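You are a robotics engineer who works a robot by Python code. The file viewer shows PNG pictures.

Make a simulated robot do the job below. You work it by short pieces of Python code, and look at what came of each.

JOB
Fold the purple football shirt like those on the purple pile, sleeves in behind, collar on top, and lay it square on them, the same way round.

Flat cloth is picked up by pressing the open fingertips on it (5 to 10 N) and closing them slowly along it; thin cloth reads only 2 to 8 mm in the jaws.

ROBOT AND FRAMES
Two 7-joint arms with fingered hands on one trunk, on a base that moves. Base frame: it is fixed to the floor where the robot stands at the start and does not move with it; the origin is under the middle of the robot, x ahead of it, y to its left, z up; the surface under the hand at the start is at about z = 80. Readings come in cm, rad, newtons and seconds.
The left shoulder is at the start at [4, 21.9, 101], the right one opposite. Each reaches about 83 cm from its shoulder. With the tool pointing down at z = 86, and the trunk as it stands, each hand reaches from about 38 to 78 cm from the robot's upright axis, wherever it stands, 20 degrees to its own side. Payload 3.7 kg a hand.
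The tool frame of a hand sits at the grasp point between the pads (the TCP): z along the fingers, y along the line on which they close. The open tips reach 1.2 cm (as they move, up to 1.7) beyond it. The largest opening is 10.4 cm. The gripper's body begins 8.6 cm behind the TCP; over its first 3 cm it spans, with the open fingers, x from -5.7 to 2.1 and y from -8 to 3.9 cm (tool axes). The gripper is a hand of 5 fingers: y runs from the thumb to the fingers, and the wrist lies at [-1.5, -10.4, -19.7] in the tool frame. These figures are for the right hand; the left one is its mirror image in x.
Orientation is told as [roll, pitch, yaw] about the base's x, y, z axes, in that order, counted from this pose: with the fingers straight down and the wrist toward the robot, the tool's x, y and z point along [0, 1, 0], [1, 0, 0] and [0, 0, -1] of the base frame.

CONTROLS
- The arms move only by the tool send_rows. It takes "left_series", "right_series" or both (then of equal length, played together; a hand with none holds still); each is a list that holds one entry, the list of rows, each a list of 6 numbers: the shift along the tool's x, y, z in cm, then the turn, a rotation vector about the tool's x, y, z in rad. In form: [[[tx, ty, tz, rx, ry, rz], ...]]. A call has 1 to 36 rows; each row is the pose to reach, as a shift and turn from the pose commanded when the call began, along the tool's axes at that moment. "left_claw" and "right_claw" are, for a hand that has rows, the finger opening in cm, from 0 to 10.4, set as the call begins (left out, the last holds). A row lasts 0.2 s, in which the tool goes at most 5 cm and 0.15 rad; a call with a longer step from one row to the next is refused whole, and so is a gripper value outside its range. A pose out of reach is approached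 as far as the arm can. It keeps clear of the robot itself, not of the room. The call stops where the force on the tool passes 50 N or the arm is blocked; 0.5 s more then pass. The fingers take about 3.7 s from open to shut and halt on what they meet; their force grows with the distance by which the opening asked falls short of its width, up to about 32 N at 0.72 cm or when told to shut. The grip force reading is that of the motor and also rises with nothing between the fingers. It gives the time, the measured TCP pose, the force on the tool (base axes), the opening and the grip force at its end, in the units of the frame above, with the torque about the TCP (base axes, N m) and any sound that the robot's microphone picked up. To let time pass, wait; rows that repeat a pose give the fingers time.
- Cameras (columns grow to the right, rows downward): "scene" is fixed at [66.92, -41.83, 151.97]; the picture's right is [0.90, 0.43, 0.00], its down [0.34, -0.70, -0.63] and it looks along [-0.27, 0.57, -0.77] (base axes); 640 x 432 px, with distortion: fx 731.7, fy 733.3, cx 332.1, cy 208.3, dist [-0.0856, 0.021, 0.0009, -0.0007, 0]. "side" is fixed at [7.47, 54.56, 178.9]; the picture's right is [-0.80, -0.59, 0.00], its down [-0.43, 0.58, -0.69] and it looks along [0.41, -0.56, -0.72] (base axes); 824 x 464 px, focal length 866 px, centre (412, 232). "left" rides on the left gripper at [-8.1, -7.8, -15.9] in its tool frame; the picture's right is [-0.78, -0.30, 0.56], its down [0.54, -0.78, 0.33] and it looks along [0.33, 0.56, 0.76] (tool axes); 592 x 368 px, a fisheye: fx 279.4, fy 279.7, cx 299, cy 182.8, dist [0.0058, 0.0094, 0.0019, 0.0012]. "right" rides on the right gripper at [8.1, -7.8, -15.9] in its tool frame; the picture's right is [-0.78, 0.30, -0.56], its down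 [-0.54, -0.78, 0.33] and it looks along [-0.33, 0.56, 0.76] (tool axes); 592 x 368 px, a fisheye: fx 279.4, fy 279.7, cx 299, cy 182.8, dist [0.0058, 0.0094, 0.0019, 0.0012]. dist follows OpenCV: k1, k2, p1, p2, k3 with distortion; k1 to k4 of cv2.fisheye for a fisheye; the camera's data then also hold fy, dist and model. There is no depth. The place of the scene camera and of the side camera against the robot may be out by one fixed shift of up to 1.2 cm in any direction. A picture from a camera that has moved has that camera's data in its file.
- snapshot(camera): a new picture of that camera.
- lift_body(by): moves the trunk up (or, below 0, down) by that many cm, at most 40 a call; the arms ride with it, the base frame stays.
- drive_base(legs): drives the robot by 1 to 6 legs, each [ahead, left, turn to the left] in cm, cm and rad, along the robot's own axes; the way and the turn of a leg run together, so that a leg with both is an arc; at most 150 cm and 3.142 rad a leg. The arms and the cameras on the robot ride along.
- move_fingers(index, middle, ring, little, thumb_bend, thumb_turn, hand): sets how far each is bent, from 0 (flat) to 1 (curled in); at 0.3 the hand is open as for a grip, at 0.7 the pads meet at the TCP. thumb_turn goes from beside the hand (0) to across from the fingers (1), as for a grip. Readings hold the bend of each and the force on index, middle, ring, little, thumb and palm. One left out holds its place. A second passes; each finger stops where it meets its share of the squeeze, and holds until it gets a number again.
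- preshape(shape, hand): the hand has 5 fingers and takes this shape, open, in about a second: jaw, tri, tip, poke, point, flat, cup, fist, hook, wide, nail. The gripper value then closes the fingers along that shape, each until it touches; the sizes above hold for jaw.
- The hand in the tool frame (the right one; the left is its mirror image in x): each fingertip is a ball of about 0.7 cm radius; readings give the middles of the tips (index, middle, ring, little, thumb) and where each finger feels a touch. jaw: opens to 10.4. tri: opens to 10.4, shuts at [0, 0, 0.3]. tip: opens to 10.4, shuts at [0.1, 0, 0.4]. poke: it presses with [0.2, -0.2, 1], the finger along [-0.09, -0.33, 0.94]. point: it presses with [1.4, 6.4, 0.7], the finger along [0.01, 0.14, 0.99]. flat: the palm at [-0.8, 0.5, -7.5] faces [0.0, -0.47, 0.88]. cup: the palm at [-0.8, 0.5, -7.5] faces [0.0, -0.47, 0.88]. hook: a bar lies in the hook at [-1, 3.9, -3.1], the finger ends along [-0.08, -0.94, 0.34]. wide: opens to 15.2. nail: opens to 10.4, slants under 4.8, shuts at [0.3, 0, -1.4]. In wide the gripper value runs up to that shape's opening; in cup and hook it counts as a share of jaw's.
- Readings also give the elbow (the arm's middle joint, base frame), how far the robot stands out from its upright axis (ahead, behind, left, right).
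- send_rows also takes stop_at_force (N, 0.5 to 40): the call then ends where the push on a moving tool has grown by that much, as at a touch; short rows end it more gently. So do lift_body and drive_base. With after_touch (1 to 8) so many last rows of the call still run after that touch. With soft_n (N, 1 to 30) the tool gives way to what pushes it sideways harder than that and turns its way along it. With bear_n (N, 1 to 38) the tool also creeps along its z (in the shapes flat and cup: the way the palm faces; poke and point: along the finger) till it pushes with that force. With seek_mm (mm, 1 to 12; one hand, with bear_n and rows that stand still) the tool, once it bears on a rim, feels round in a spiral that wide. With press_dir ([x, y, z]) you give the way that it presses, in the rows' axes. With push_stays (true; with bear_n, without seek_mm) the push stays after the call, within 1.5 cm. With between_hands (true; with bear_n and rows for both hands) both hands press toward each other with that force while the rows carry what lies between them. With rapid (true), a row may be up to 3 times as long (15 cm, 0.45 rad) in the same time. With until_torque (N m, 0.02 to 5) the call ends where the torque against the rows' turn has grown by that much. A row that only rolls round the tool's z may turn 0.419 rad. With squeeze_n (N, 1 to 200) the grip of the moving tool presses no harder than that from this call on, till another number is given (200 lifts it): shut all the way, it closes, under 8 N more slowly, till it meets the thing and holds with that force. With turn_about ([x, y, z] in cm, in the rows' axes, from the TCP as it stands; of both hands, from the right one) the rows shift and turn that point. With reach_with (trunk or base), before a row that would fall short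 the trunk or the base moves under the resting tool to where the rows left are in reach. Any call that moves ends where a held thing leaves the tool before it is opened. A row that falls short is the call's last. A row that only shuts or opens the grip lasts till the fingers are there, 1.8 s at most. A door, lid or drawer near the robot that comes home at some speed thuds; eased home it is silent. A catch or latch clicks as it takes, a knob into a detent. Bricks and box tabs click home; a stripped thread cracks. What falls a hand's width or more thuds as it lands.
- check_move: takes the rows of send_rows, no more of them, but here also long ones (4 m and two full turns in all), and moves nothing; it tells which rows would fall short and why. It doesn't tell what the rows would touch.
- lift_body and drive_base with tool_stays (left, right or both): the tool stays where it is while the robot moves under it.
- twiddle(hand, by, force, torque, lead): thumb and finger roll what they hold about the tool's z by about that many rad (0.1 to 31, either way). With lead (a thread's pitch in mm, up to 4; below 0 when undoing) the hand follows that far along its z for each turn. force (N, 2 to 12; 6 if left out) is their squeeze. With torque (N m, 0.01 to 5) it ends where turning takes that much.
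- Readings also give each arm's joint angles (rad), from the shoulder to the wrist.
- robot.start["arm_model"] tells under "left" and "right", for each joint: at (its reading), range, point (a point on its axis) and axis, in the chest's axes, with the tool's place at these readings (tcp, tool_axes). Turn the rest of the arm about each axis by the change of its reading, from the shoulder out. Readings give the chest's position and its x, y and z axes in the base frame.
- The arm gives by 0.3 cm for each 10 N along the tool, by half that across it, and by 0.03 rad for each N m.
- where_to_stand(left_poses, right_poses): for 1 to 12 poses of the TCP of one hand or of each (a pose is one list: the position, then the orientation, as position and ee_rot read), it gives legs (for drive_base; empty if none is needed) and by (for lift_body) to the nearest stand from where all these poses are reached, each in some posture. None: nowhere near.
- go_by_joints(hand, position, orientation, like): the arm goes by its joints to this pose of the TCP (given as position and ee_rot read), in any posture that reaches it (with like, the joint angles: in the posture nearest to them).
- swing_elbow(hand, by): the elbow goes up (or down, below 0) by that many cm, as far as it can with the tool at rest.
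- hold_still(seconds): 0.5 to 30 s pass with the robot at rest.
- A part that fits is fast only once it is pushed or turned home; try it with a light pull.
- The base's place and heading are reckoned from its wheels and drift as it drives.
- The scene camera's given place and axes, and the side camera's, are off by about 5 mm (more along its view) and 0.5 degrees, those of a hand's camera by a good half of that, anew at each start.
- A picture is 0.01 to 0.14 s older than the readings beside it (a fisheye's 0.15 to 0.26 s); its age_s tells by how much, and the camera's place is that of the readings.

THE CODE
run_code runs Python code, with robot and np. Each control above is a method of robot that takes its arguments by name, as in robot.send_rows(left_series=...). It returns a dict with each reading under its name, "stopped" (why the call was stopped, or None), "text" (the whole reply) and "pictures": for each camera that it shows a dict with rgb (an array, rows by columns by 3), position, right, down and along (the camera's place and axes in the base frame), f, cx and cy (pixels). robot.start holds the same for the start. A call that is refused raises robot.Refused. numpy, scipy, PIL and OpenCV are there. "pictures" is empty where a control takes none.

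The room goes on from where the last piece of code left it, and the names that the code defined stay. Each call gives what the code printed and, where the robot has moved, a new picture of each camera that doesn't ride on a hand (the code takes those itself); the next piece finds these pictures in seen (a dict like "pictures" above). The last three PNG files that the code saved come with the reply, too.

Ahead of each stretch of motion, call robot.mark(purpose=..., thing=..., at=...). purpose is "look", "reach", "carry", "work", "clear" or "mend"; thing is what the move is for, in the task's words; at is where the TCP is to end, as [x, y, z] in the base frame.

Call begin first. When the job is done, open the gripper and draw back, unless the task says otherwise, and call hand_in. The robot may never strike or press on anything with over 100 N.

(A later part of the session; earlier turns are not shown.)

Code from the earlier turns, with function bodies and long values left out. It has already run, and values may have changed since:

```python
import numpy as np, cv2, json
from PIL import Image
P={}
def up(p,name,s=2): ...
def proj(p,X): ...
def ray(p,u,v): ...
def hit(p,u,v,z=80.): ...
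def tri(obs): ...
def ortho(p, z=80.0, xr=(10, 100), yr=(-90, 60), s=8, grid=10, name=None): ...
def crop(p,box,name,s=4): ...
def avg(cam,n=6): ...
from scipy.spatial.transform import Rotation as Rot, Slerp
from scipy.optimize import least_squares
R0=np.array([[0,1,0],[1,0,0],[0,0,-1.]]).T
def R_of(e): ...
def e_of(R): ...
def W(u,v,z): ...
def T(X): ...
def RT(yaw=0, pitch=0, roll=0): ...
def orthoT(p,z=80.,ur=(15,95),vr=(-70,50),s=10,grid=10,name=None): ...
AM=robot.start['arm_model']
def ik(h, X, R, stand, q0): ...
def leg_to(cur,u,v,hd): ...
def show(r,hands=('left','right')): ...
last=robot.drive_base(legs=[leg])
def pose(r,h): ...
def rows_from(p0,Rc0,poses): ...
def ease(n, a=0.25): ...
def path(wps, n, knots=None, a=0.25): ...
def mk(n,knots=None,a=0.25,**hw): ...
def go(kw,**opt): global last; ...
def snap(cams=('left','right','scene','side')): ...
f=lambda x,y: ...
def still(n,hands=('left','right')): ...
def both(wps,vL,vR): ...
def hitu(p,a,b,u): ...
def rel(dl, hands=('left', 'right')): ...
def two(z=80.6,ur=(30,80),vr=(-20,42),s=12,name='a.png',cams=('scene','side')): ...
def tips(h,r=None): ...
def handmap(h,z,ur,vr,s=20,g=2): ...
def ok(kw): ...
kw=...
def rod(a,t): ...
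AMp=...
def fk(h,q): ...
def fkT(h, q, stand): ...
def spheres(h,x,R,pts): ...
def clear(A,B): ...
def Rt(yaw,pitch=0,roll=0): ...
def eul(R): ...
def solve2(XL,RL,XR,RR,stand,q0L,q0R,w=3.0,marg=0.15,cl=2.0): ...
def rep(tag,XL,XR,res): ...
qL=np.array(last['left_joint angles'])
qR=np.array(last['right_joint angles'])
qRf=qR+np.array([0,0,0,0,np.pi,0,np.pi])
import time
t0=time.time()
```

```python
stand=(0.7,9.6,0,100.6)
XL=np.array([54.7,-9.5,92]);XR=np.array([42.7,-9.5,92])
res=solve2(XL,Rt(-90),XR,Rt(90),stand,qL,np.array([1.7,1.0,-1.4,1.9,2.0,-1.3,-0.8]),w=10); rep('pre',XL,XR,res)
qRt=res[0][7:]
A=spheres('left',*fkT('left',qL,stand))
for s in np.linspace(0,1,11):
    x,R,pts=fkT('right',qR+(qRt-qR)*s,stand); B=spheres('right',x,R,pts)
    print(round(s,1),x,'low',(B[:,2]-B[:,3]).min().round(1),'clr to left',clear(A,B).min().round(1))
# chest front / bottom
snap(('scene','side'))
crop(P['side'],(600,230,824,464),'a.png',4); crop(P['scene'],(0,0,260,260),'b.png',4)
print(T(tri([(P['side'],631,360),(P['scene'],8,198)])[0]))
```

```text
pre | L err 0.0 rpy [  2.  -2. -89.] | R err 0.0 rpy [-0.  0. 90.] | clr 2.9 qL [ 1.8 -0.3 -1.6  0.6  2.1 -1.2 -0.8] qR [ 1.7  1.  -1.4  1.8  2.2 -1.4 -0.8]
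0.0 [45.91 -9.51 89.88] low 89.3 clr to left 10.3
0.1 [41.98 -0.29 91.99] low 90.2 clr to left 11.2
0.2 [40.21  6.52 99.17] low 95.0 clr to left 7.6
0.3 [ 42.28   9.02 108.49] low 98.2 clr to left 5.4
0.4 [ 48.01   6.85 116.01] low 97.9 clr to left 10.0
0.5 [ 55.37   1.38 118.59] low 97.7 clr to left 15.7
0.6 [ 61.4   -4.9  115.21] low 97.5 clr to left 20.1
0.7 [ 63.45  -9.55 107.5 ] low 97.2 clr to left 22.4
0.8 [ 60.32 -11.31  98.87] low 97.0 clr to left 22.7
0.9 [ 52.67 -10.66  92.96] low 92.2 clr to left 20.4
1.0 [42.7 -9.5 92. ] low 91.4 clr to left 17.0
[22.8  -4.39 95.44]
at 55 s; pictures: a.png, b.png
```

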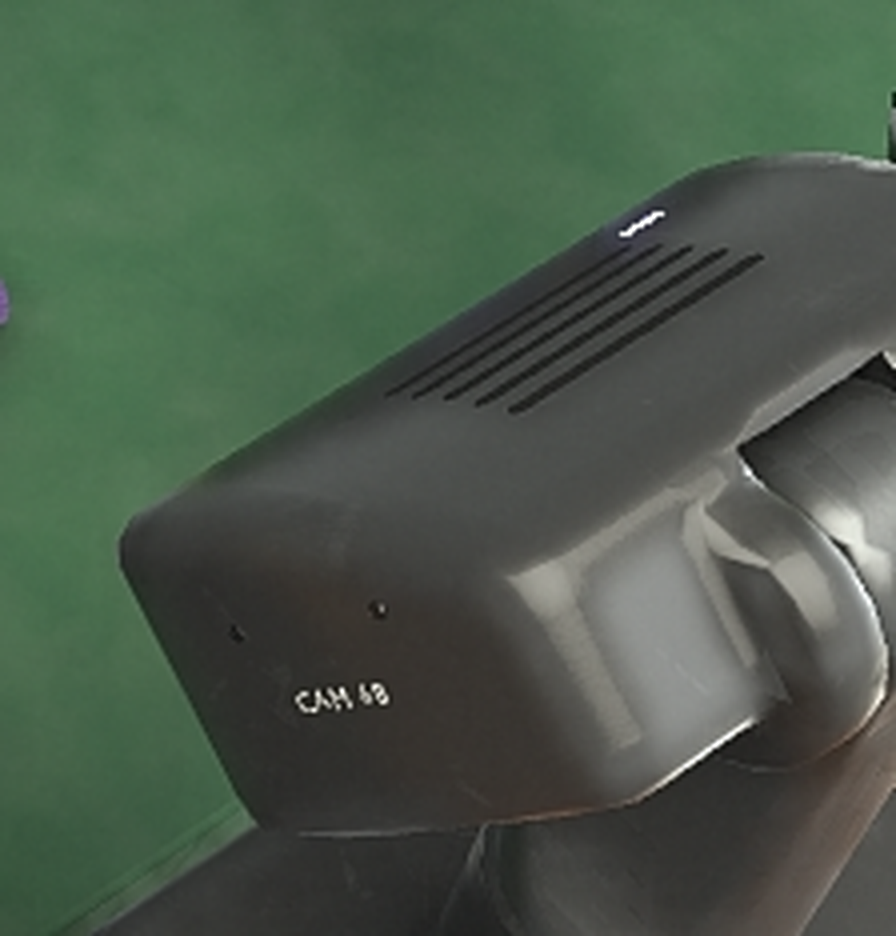

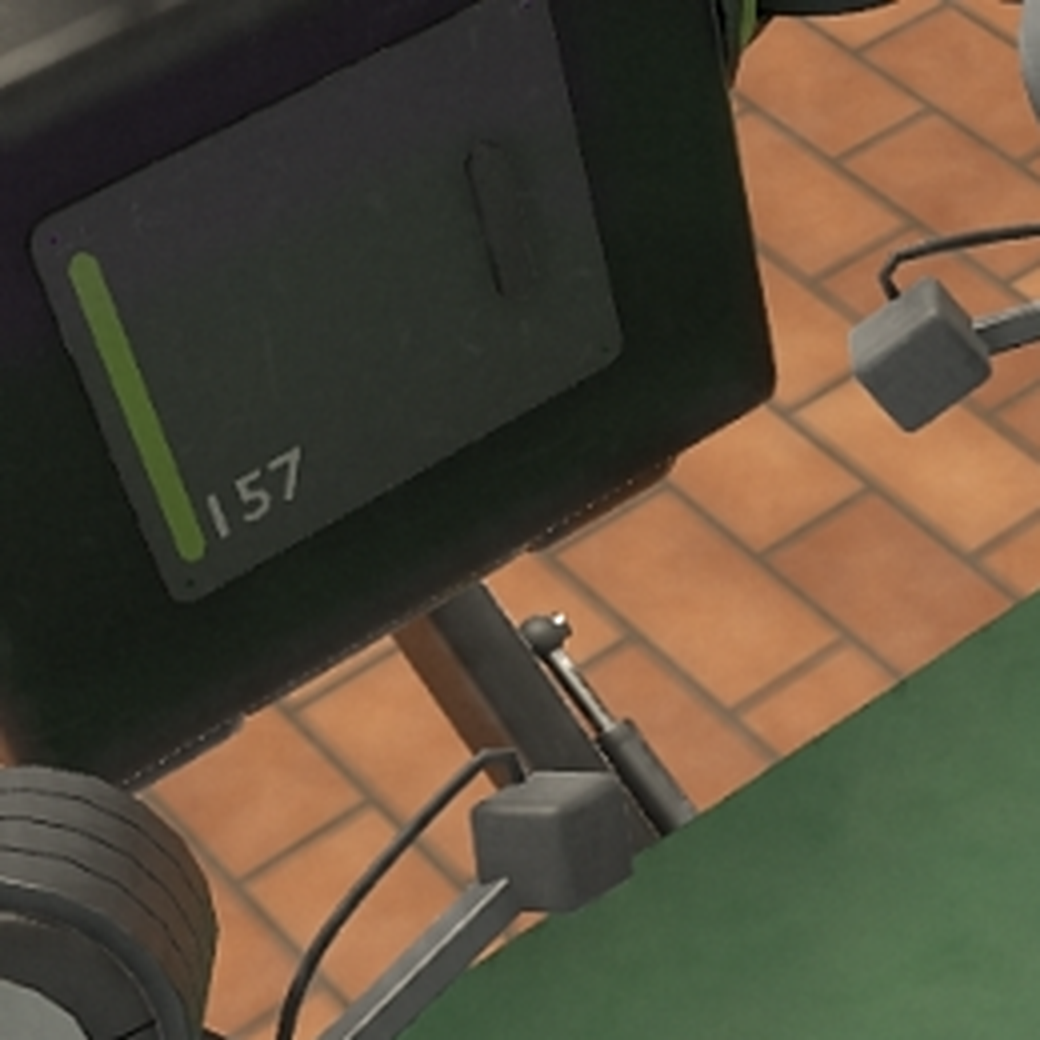

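```python
C2=P['scene']
for z in (70,74,78,82,86): print(z,T(hit(C2,193,98,z)),T(hit(C2,10,202,z)))
robot.mark(purpose='reach',thing='hem of the shirt',at=W(42.8,-9.6,82).tolist())
try:
    last=robot.go_by_joints(hand='right',position=W(42.8,-9.6,91).tolist(),orientation=e_of(RT(90)).tolist(),like=[float(a) for a in qRt]); show(last); print(last['text'][-900:])
except robot.Refused as e: print('refused',e)
```

```text
70 [-3.63 30.26 70.  ] [-4.91 -2.96 70.  ]
74 [ 0.31 27.96 74.  ] [-0.91 -3.63 74.  ]
78 [ 4.25 25.67 78.  ] [ 3.1 -4.3 78. ]
82 [ 8.19 23.38 82.  ] [ 7.1  -4.97 82.  ]
86 [12.13 21.09 86.  ] [11.1  -5.64 86.  ]
t 61.2 stopped None
left uvz [40.   21.32 89.04] rpy [-0.1  8.2 -0.1] F [-0.01  0.32  0.1 ] w 4.03 g 0.1 ff [0.0, 0.0, 0.0, 0.0, 0.0, 0.0] q [ 1.63  0.74 -1.27  2.24  1.31 -1.76  1.42]
right uvz [42.78 -9.57 90.96] rpy [ 0.1  0.  89.8] F [ 0.07 -0.19  0.3 ] w 4.12 g 0.0 ff [0.1, 0.0, 0.0, 0.0, 0.0, 0.0] q [ 1.62  1.   -1.3   1.78  2.11 -1.4  -0.75]
base [0.7  9.62] 0.0 chest z 100.52
0.0, -2.79, 0.29]]
left_joint angles: [1.634, 0.74, -1.269, 2.236, 1.311, -1.759, 1.424]
left_elbow: [45.01, 38.21, 102.71]
right_position: [37.01, -23.5, 90.96]
right_ee_rot: [0.002, 0.0, 1.222]
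right_contact_force: [0.0, -0.2, 0.3]
right_torque: [0.01, 0.01, 0.0]
right_width: 4.12
right_grip_force: 0.0
right_shape: jaw
right_bend: [0.55, 0.55, 0.55, 0.55, 0.54, 1.0]
right_finger forces: [0.1, 0.0, 0.0, 0.0, 0.0, 0.0]
right_fingertips: [[0.67, 2.78, 0.41], [-1.23, 2.65, 0.33], [-2.75, 2.8, -0.01], [-4.34, 2.91, -1.33], [0.0, -2.76, 0.23]]
right_joint angles: [1.616, 1.005, -1.297, 1.78, 2.107, -1.398, -0.75]
right_elbow: [8.71, -43.9, 102.01]
trunk travel left (down, up): [-24.2, 22.9]
robot x, y, heading: [3.92, 8.81, -0.345]
stands out: [49.0, 42.0, 49.0, 55.0]
chest position: [3.9, 8.56, 100.52]
chest axes: [[0.9394, -0.3429, -0.0014], [0.343, 0.9394, 0.0005], [0.0011, -0.0009, 1.0]]
at 61 s; pictures: scene, side
```

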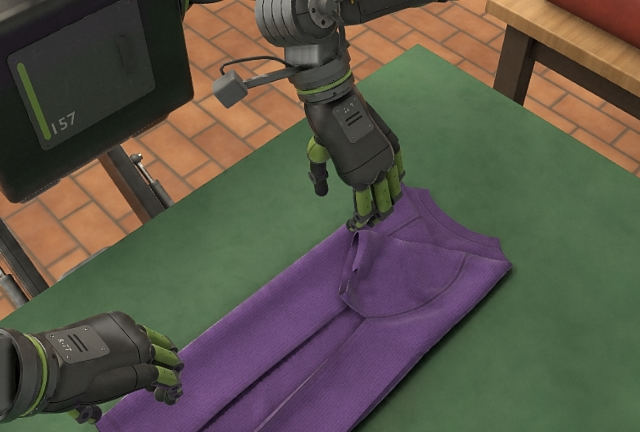

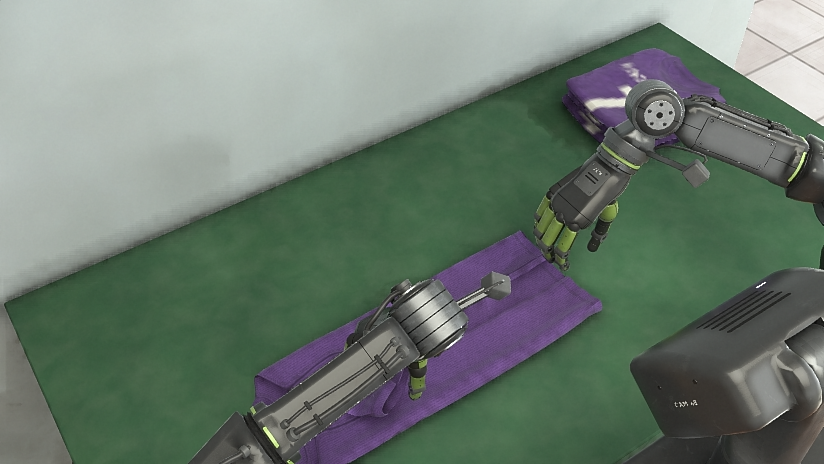

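```python
def chk(left=None,right=None,verbose=True):
    kw={}
    for h,w in (('left',left),('right',right)):
        if w is not None:
            p0,Rc0=pose(last,h); kw[h+'_series']=[rows_from(p0,Rc0,w)]
    t=robot.check_move(**kw)['text']
    t='\n'.join(l for l in t.split('\n') if 'fingertips' not in l)
    if verbose: print(t)
    return t.startswith('every row')
Lw=[(W(48,8,91),RT(-45,4)),(W(55,-4,89),RT(-85)),(W(55,-9.6,85),RT(-90)),(W(55,-9.6,81),RT(-90)),(W(55,-6,90),RT(-90)),(W(55,10,100),RT(-90)),(W(55,25,92),RT(-90,-10)),(W(55,32,83),RT(-90,-15))]
Rw=[(W(42.8,-9.6,89),RT(90)),(W(42.8,-9.6,87),RT(90)),(W(42.8,-9.6,85.5),RT(90)),(W(42.8,-9.6,81.8),RT(90)),(W(42.8,-6,90.8),RT(90)),(W(42.8,10,100.8),RT(90)),(W(42.8,25,92.8),RT(90)),(W(42.8,32,83.8),RT(90))]
chk(Lw,Rw)
```

```text
every row is in reach
at 61 s; pictures: scene, side
```

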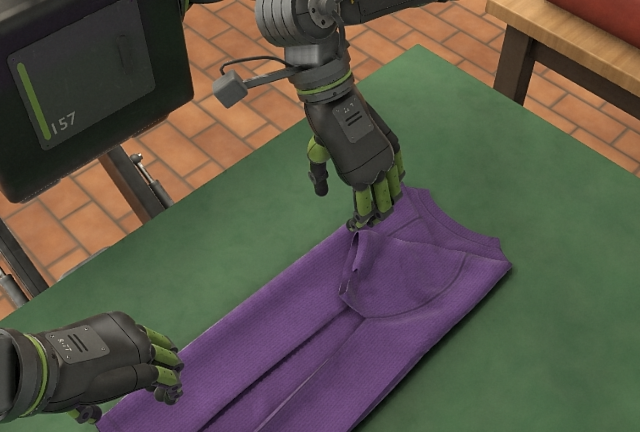

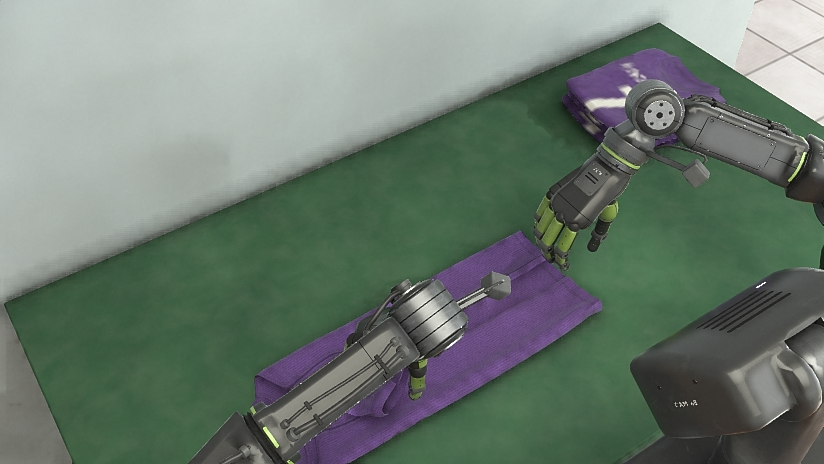

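```python
robot.mark(purpose='reach',thing='hem of the shirt',at=W(54.6,-9.2,81.2).tolist())
kw=mk(17,knots=[0,0.45,0.82,1],a=0.2,left=[(W(48.5,8,91),RT(-45,4)),(W(54.4,-4.5,88.5),RT(-84)),(W(54.6,-9.0,85.2),RT(-90))],
 right=[(W(42.8,-9.6,88.6),RT(90)),(W(42.8,-9.6,86.7),RT(90)),(W(42.8,-9.6,85.8),RT(90))])
if ok(kw): go(kw)
snap()
Image.fromarray(np.hstack([handmap('left',80.3,(34,64),(-22,8),24),handmap('right',81.0,(34,64),(-22,8),24)])).save('a.png')
print(tips('left'),tips('right'))
up(P['right'],'b.png');up(P['left'],'c.png')
```

```text
left max step 2.83 0.152
right max step 0.37 0.001
Traceback (most recent call last):
  File "code31", line 5, in <module>
    if ok(kw): go(kw)
               ~~^^^^
  File "code8", line 30, in go
    last=robot.send_rows(**kw,**opt); show(last); return last
Refused: row 10 steps farther than a row can; nothing moved
at 61 s; pictures: scene, side
```

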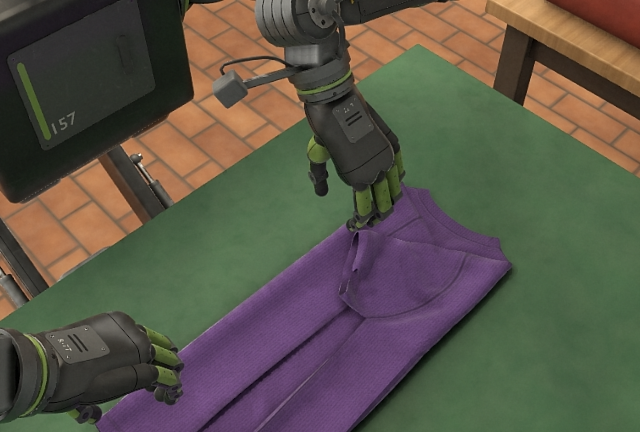

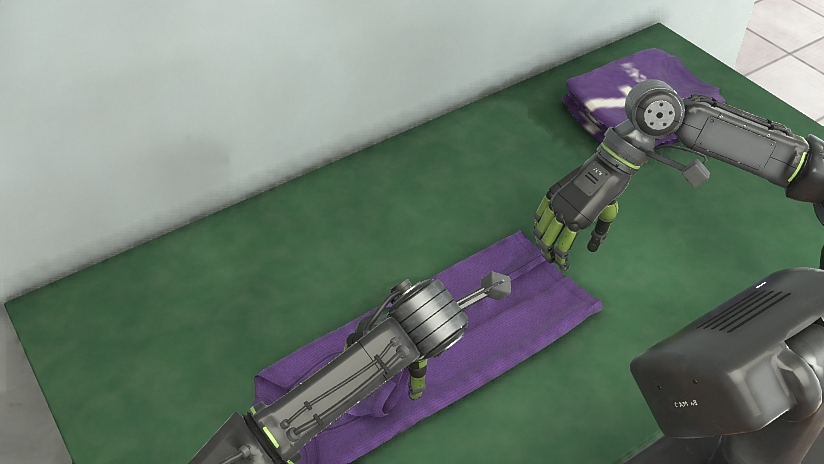

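```python
kw=mk(19,knots=[0,0.45,0.82,1],a=0.2,left=[(W(48.5,8,91),RT(-45,4)),(W(54.4,-4.5,88.5),RT(-84)),(W(54.6,-9.0,85.2),RT(-90))],
 right=[(W(42.8,-9.6,88.6),RT(90)),(W(42.8,-9.6,86.7),RT(90)),(W(42.8,-9.6,85.8),RT(90))])
if ok(kw): go(kw)
snap()
Image.fromarray(np.hstack([handmap('left',80.3,(34,64),(-22,8),24),handmap('right',81.0,(34,64),(-22,8),24)])).save('a.png')
print(tips('left'),tips('right'))
up(P['right'],'b.png');up(P['left'],'c.png')
```

```text
left max step 2.54 0.135
right max step 0.33 0.001
t 66.0 stopped None
left uvz [54.58 -8.95 85.2 ] rpy [  0.   -0.1 -89.8] F [0.19 0.07 0.2 ] w 4.03 g 0.0 ff [0.0, 0.0, 0.1, 0.0, 0.1, 0.0] q [ 1.61 -0.22 -1.41  0.64  1.91 -1.2  -0.77]
right uvz [42.85 -9.69 85.78] rpy [ 0.2 -0.2 90.3] F [ 0.13 -0.06  0.3 ] w 4.12 g 0.1 ff [0.0, 0.0, 0.1, 0.0, 0.0, 0.0] q [ 1.53  1.03 -1.35  1.82  2.06 -1.3  -0.81]
base [0.7  9.62] 0.0 chest z 100.47
[[ 53.99 -11.59  84.82]
 [ 55.7  -11.7   84.79]
 [ 57.44 -11.65  85.23]
 [ 58.89 -11.94  86.4 ]
 [ 54.57  -6.16  84.9 ]] [[ 42.16  -6.91  85.38]
 [ 44.06  -7.03  85.45]
 [ 45.58  -6.87  85.79]
 [ 47.17  -6.76  87.1 ]
 [ 42.86 -12.45  85.54]]
at 66 s; pictures: scene, side, a.png, b.png, c.png
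```

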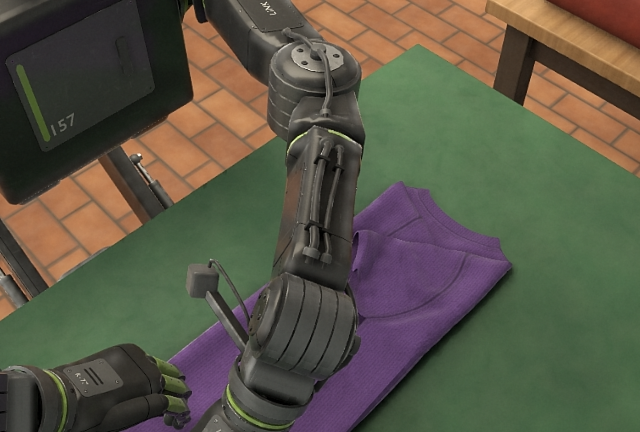

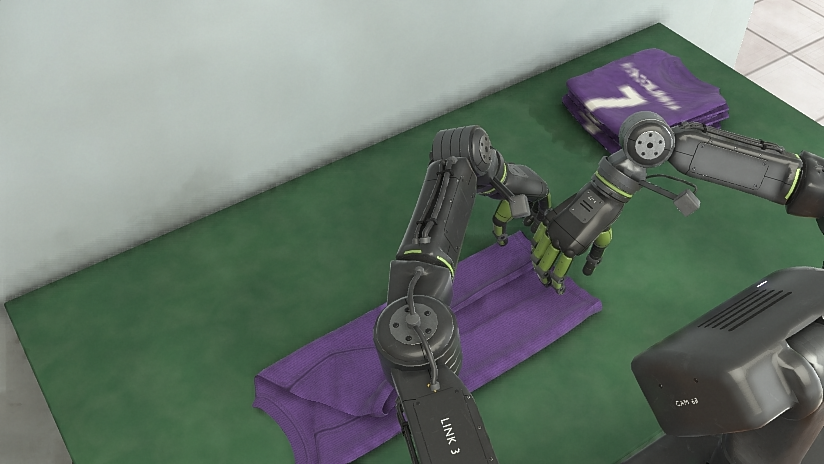

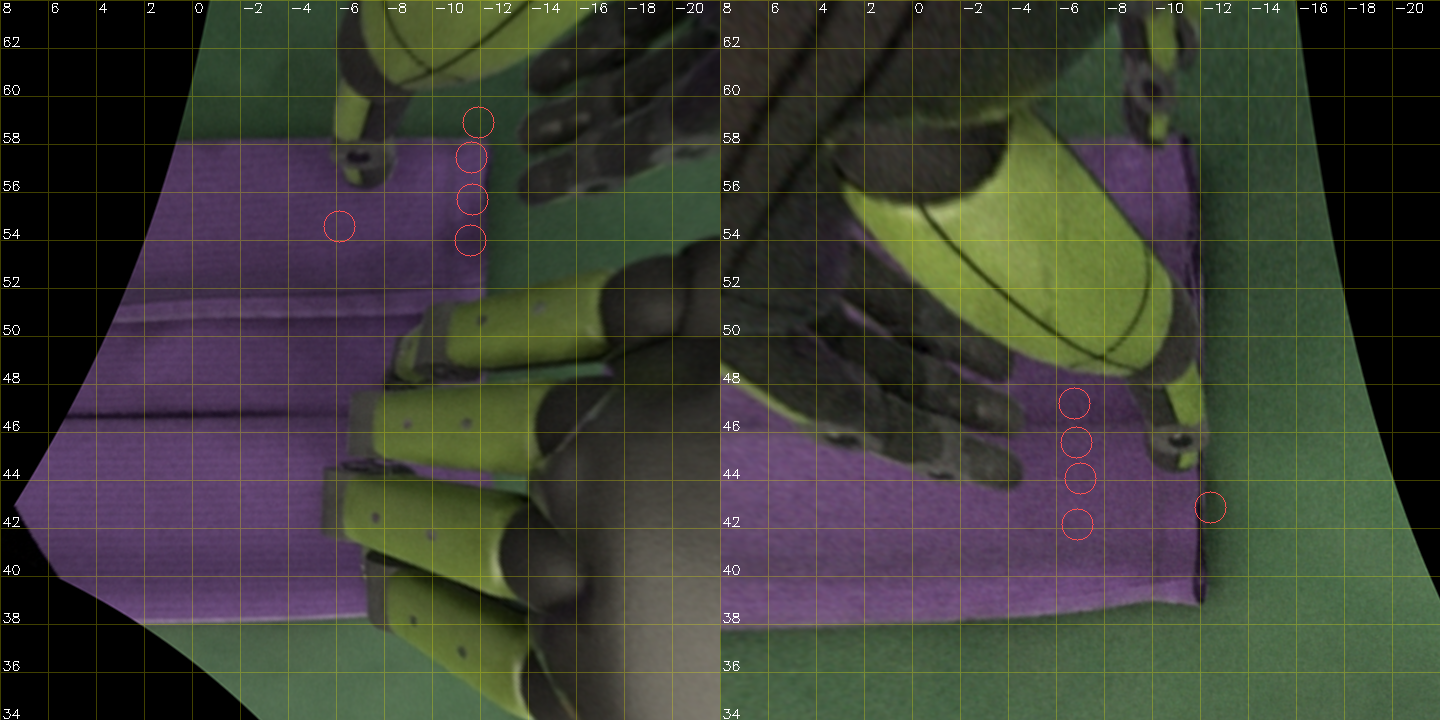

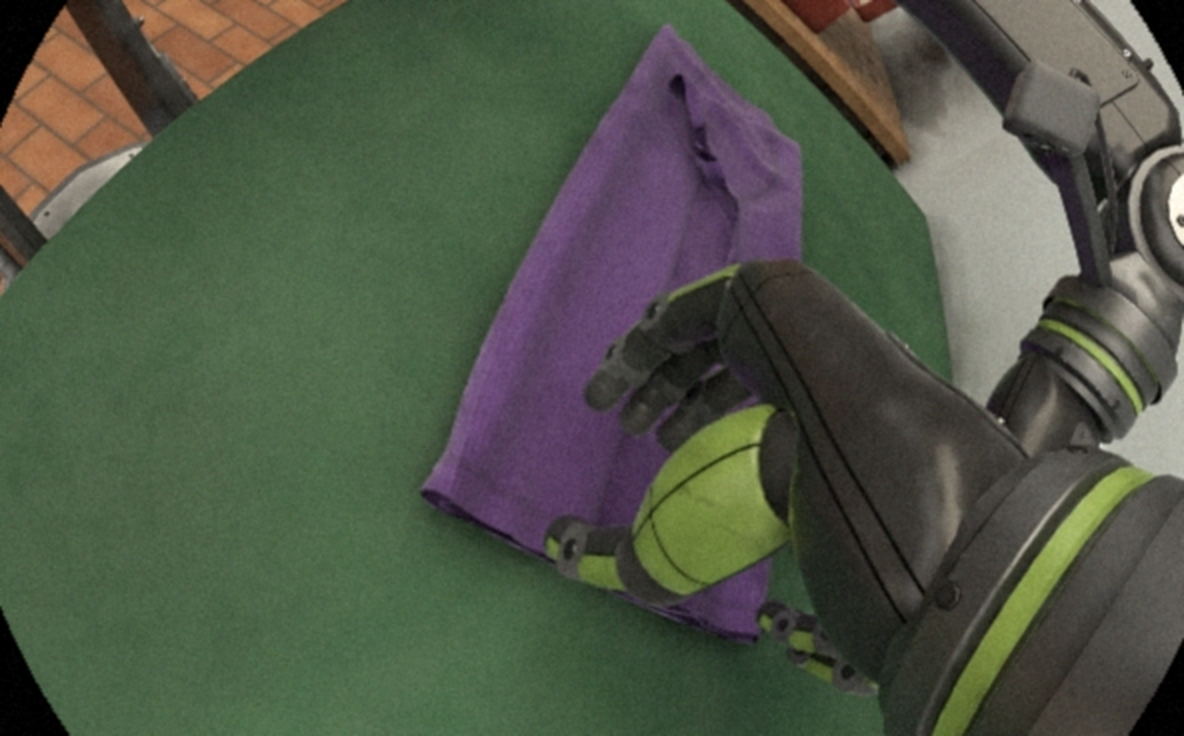

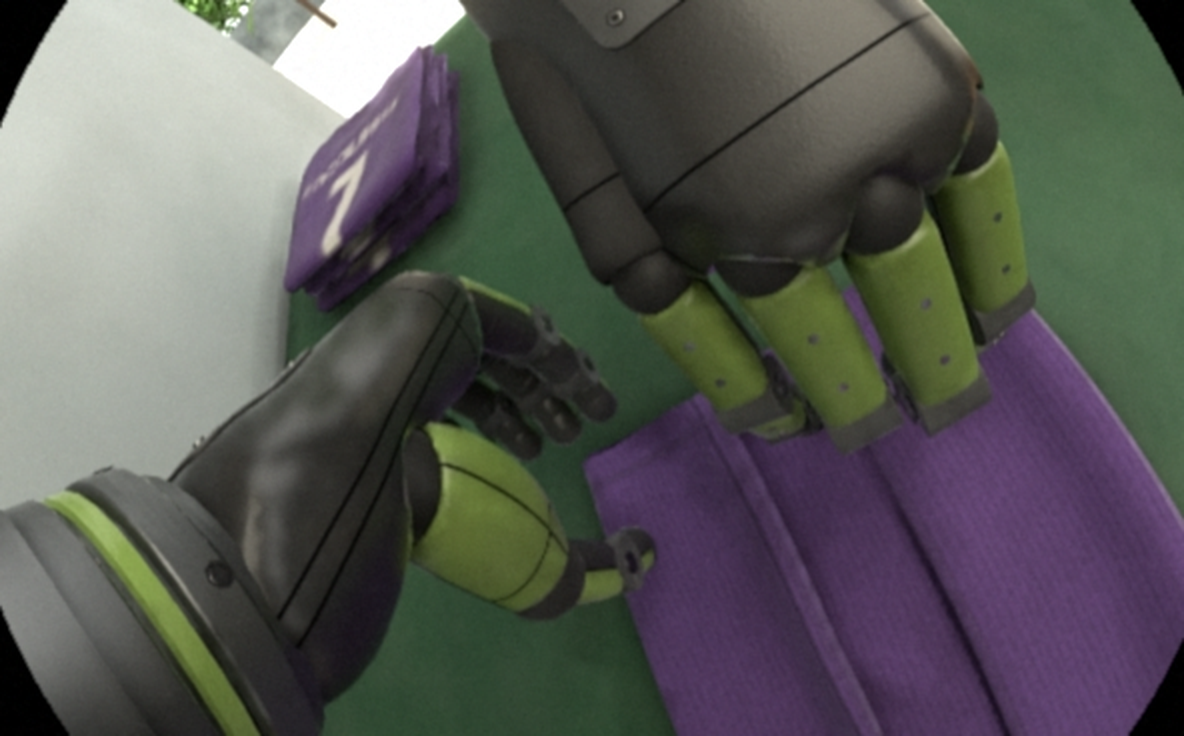

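```python
kw=mk(4,left=[(W(54.7,-8.7,81.7),RT(-90))],right=[(W(42.1,-8.55,82.3),RT(90))])
if ok(kw):
    go(kw)
    go(still(6),bear_n=7)
snap()
up(P['right'],'b.png');up(P['left'],'c.png')
```

```text
left max step 1.09 0.001
right max step 1.16 0.002
t 67.3 stopped None
left uvz [54.67 -8.77 81.7 ] rpy [  0.3   0.3 -90.3] F [-0.09 -0.03  0.4 ] w 4.03 g 0.0 ff [0.0, 0.0, 0.1, 0.0, 0.1, 0.0] q [ 1.54 -0.21 -1.42  0.65  1.87 -1.16 -0.8 ]
right uvz [42.07 -8.57 82.31] rpy [-0.1  0.  89.8] F [-0.03 -0.22  0.2 ] w 4.12 g 0.1 ff [0.1, 0.1, 0.1, 0.1, 0.0, 0.0] q [ 1.47  1.04 -1.38  1.88  2.   -1.21 -0.8 ]
base [0.7  9.62] 0.0 chest z 100.47
t 69.0 stopped None
left uvz [54.63 -8.74 81.22] rpy [  0.3  -0.1 -90.3] F [-0.15 -0.16  6.6 ] w 4.03 g 0.1 ff [0.0, 0.0, 0.1, 0.1, 0.1, 0.1] q [ 1.53 -0.21 -1.42  0.65  1.87 -1.15 -0.81]
right uvz [42.11 -8.55 81.65] rpy [-0.2  0.  89.7] F [-0.89 -1.07  7.3 ] w 3.99 g 0.0 ff [0.0, 0.1, 0.1, 0.0, 0.0, 0.0] q [ 1.45  1.03 -1.38  1.87  1.98 -1.2  -0.81]
base [0.69 9.61] 0.0 chest z 100.46
at 69 s; pictures: scene, side, b.png, c.png
```

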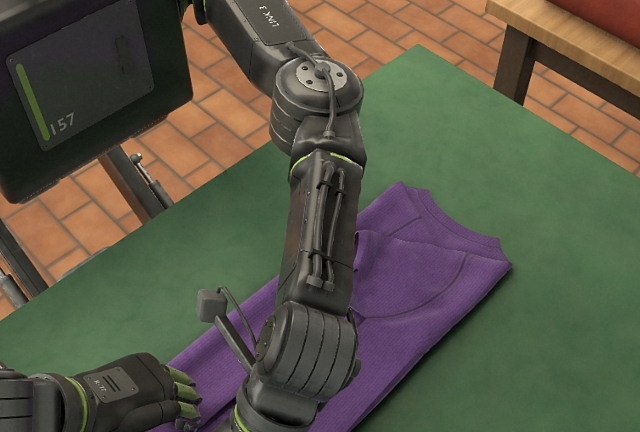

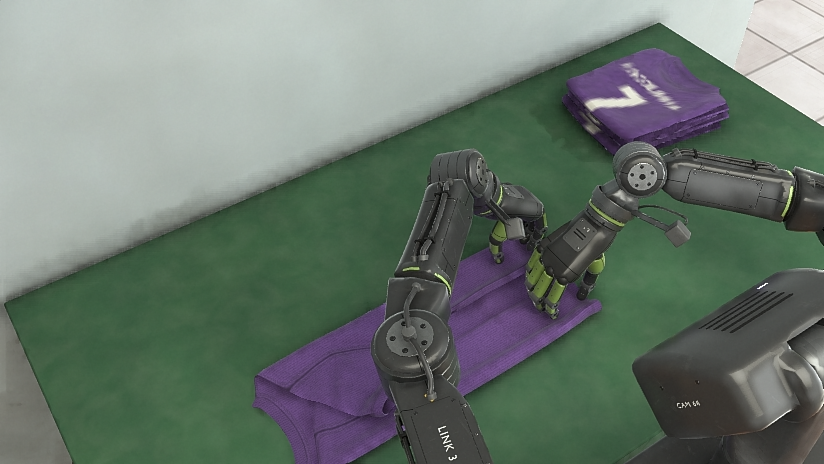

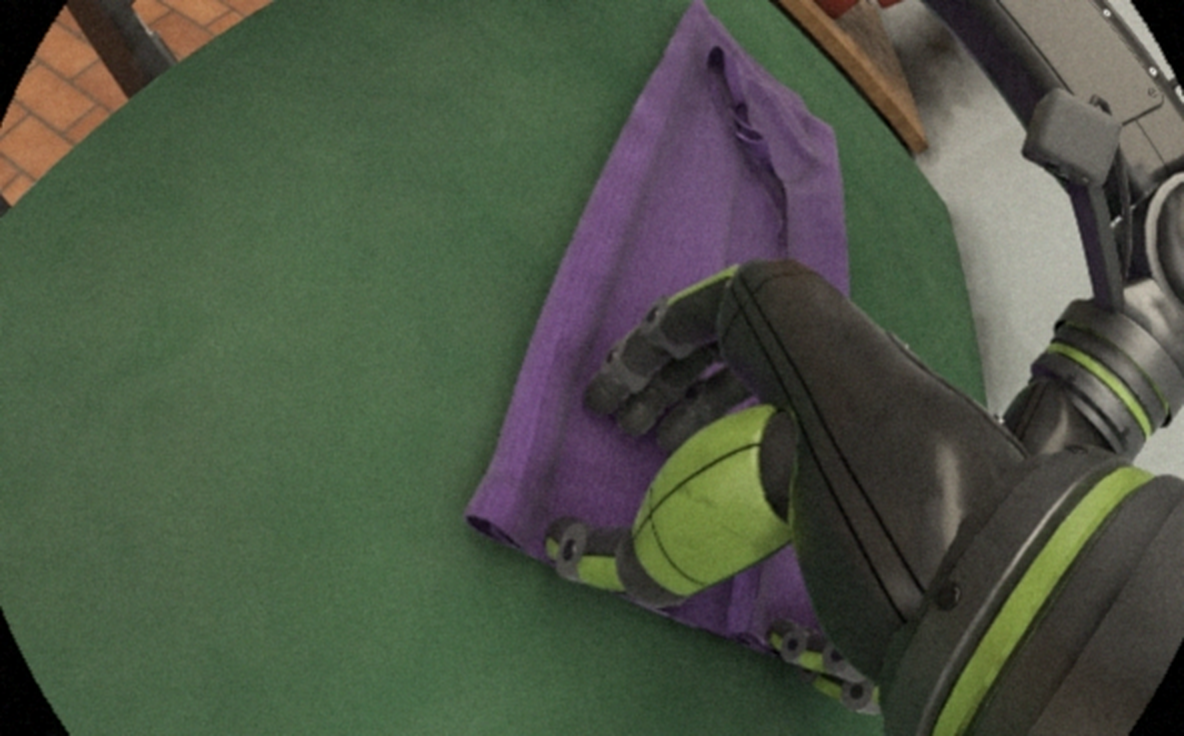

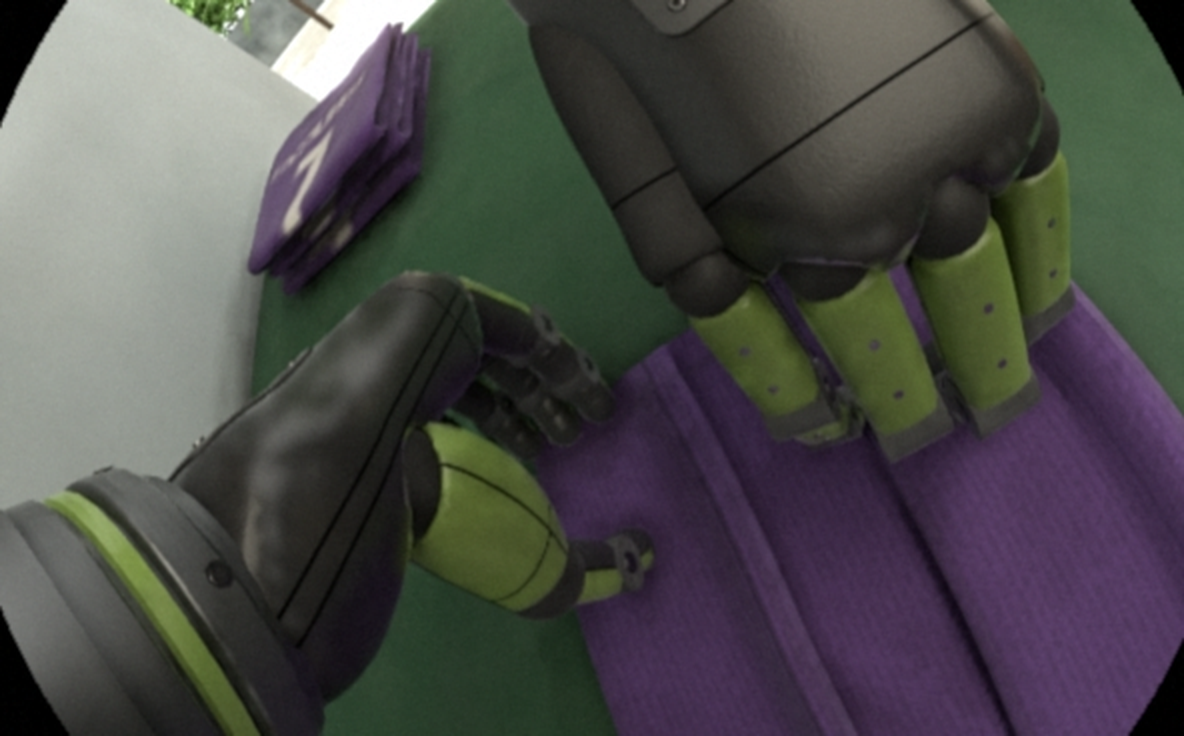

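```python
robot.mark(purpose='work',thing='hem of the shirt',at=W(54.6,-8.7,81.2).tolist())
go(still(8),bear_n=7,left_claw=0,right_claw=0)
snap()
up(P['right'],'b.png');up(P['left'],'c.png');two()
```

```text
t 73.1 stopped None
left uvz [54.64 -8.74 81.27] rpy [  0.3   0.1 -90.3] F [-0.22  0.03  7.  ] w 0.0 g 32.0 ff [0.1, 0.0, 0.0, 0.1, 0.0, 0.0] q [ 1.53 -0.21 -1.42  0.64  1.86 -1.16 -0.81]
right uvz [42.12 -8.52 81.64] rpy [-0.3 -0.1 89.8] F [-0.56 -0.52  7.  ] w 0.0 g 31.9 ff [0.1, 0.0, 0.1, 0.0, 0.1, 0.0] q [ 1.45  1.03 -1.38  1.87  1.98 -1.2  -0.81]
base [0.69 9.61] 0.0 chest z 100.46
at 73 s; pictures: scene, side, b.png, c.png, a.png
```

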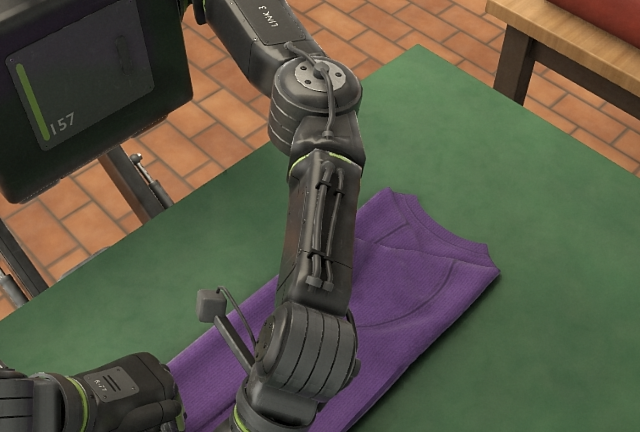

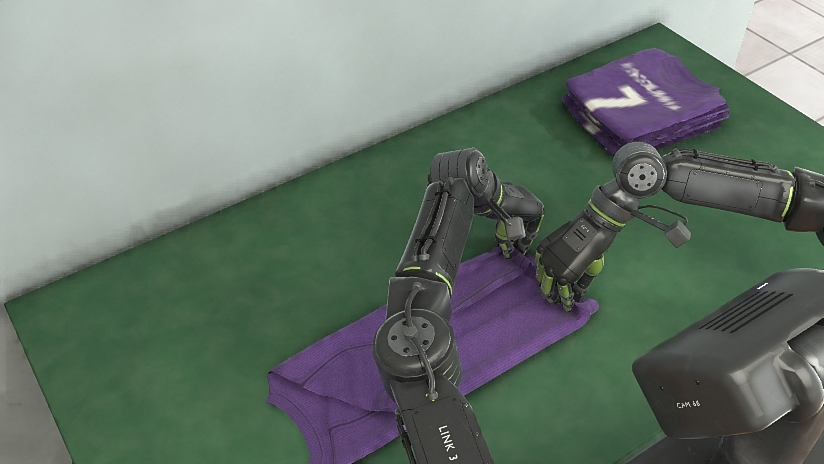

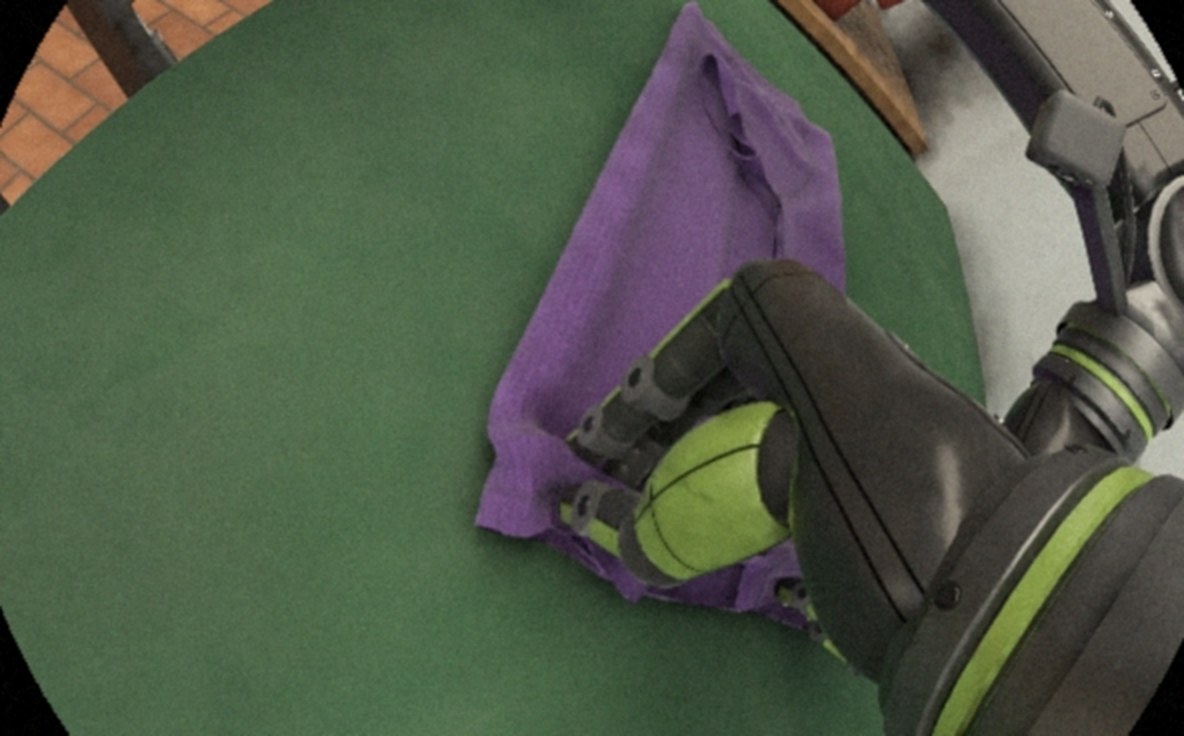

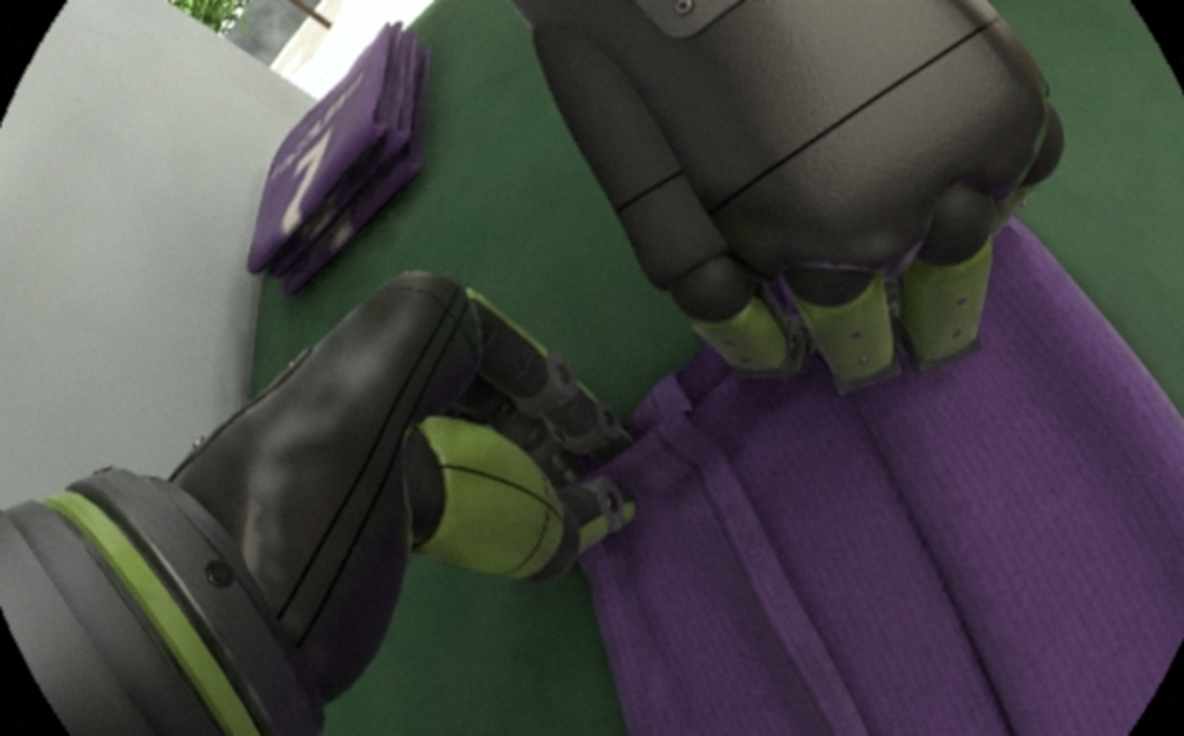

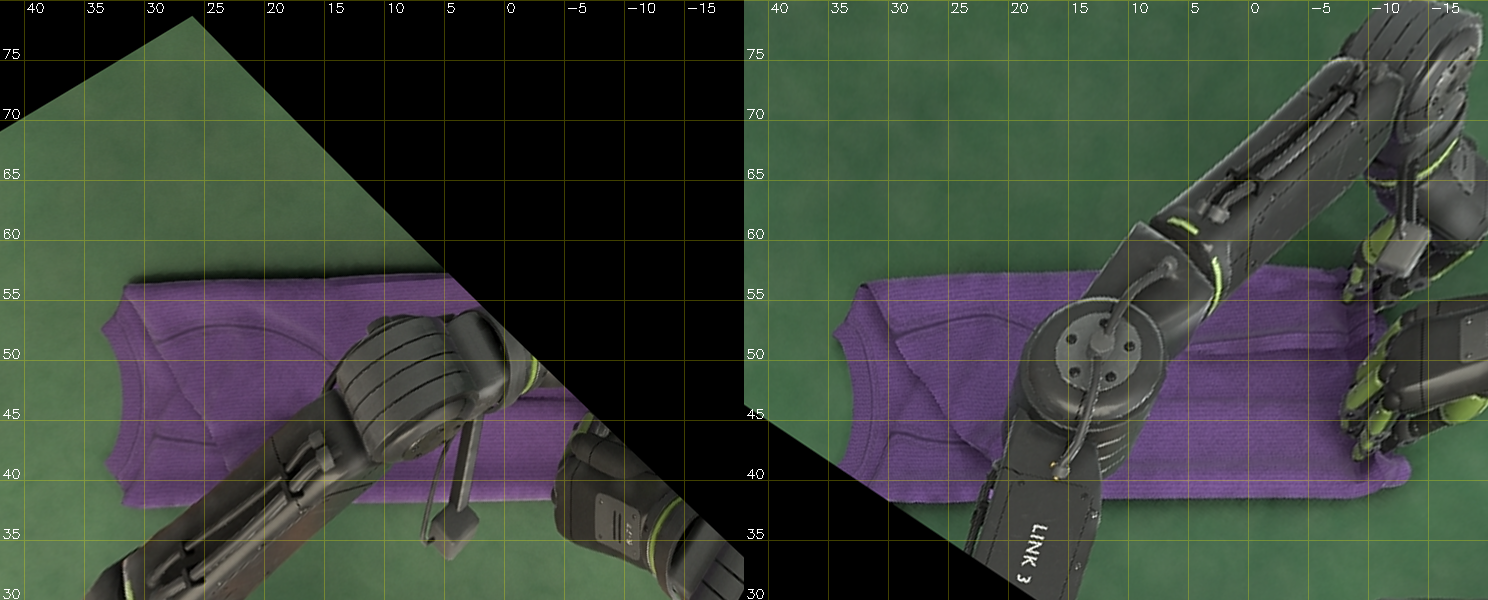

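```python
def pair(wps,uL=54.65,uR=42.1):
    return dict(left=[(W(uL,v-0.1,81.25+dz),RT(-90,pl)) for v,dz,pl,pr in wps],right=[(W(uR,v+0.1,81.65+dz),RT(90,pr)) for v,dz,pl,pr in wps])
robot.mark(purpose='work',thing='hem of the shirt',at=W(54.6,29.5,83.7).tolist())
kw=mk(9,**pair([(-7.6,5.5,0,0),(-3.6,11.3,0,0)]))
if ok(kw): go(kw)
snap()
up(P['right'],'b.png');up(P['left'],'c.png');crop(P['side'],(380,140,700,400),'a.png',4)
```

```text
left max step 1.8 0.003
right max step 1.8 0.002
t 75.4 stopped None
left uvz [54.68 -3.7  92.2 ] rpy [ -0.2   0.  -89.9] F [ 0.13 -0.06  0.1 ] w 0.0 g 32.1 ff [0.1, 0.0, 0.0, 0.1, 0.0, 0.0] q [ 1.72 -0.06 -1.38  0.78  1.97 -1.3  -0.72]
right uvz [42.12 -3.46 92.61] rpy [-0.2  0.2 89.8] F [ 0.22 -0.03 -0.1 ] w 0.0 g 31.8 ff [0.1, 0.1, 0.1, 0.1, 0.0, 0.0] q [ 1.67  0.87 -1.31  1.82  2.07 -1.34 -0.57]
base [0.69 9.61] 0.0 chest z 100.36
at 78 s; pictures: scene, side, b.png, c.png, a.png
```

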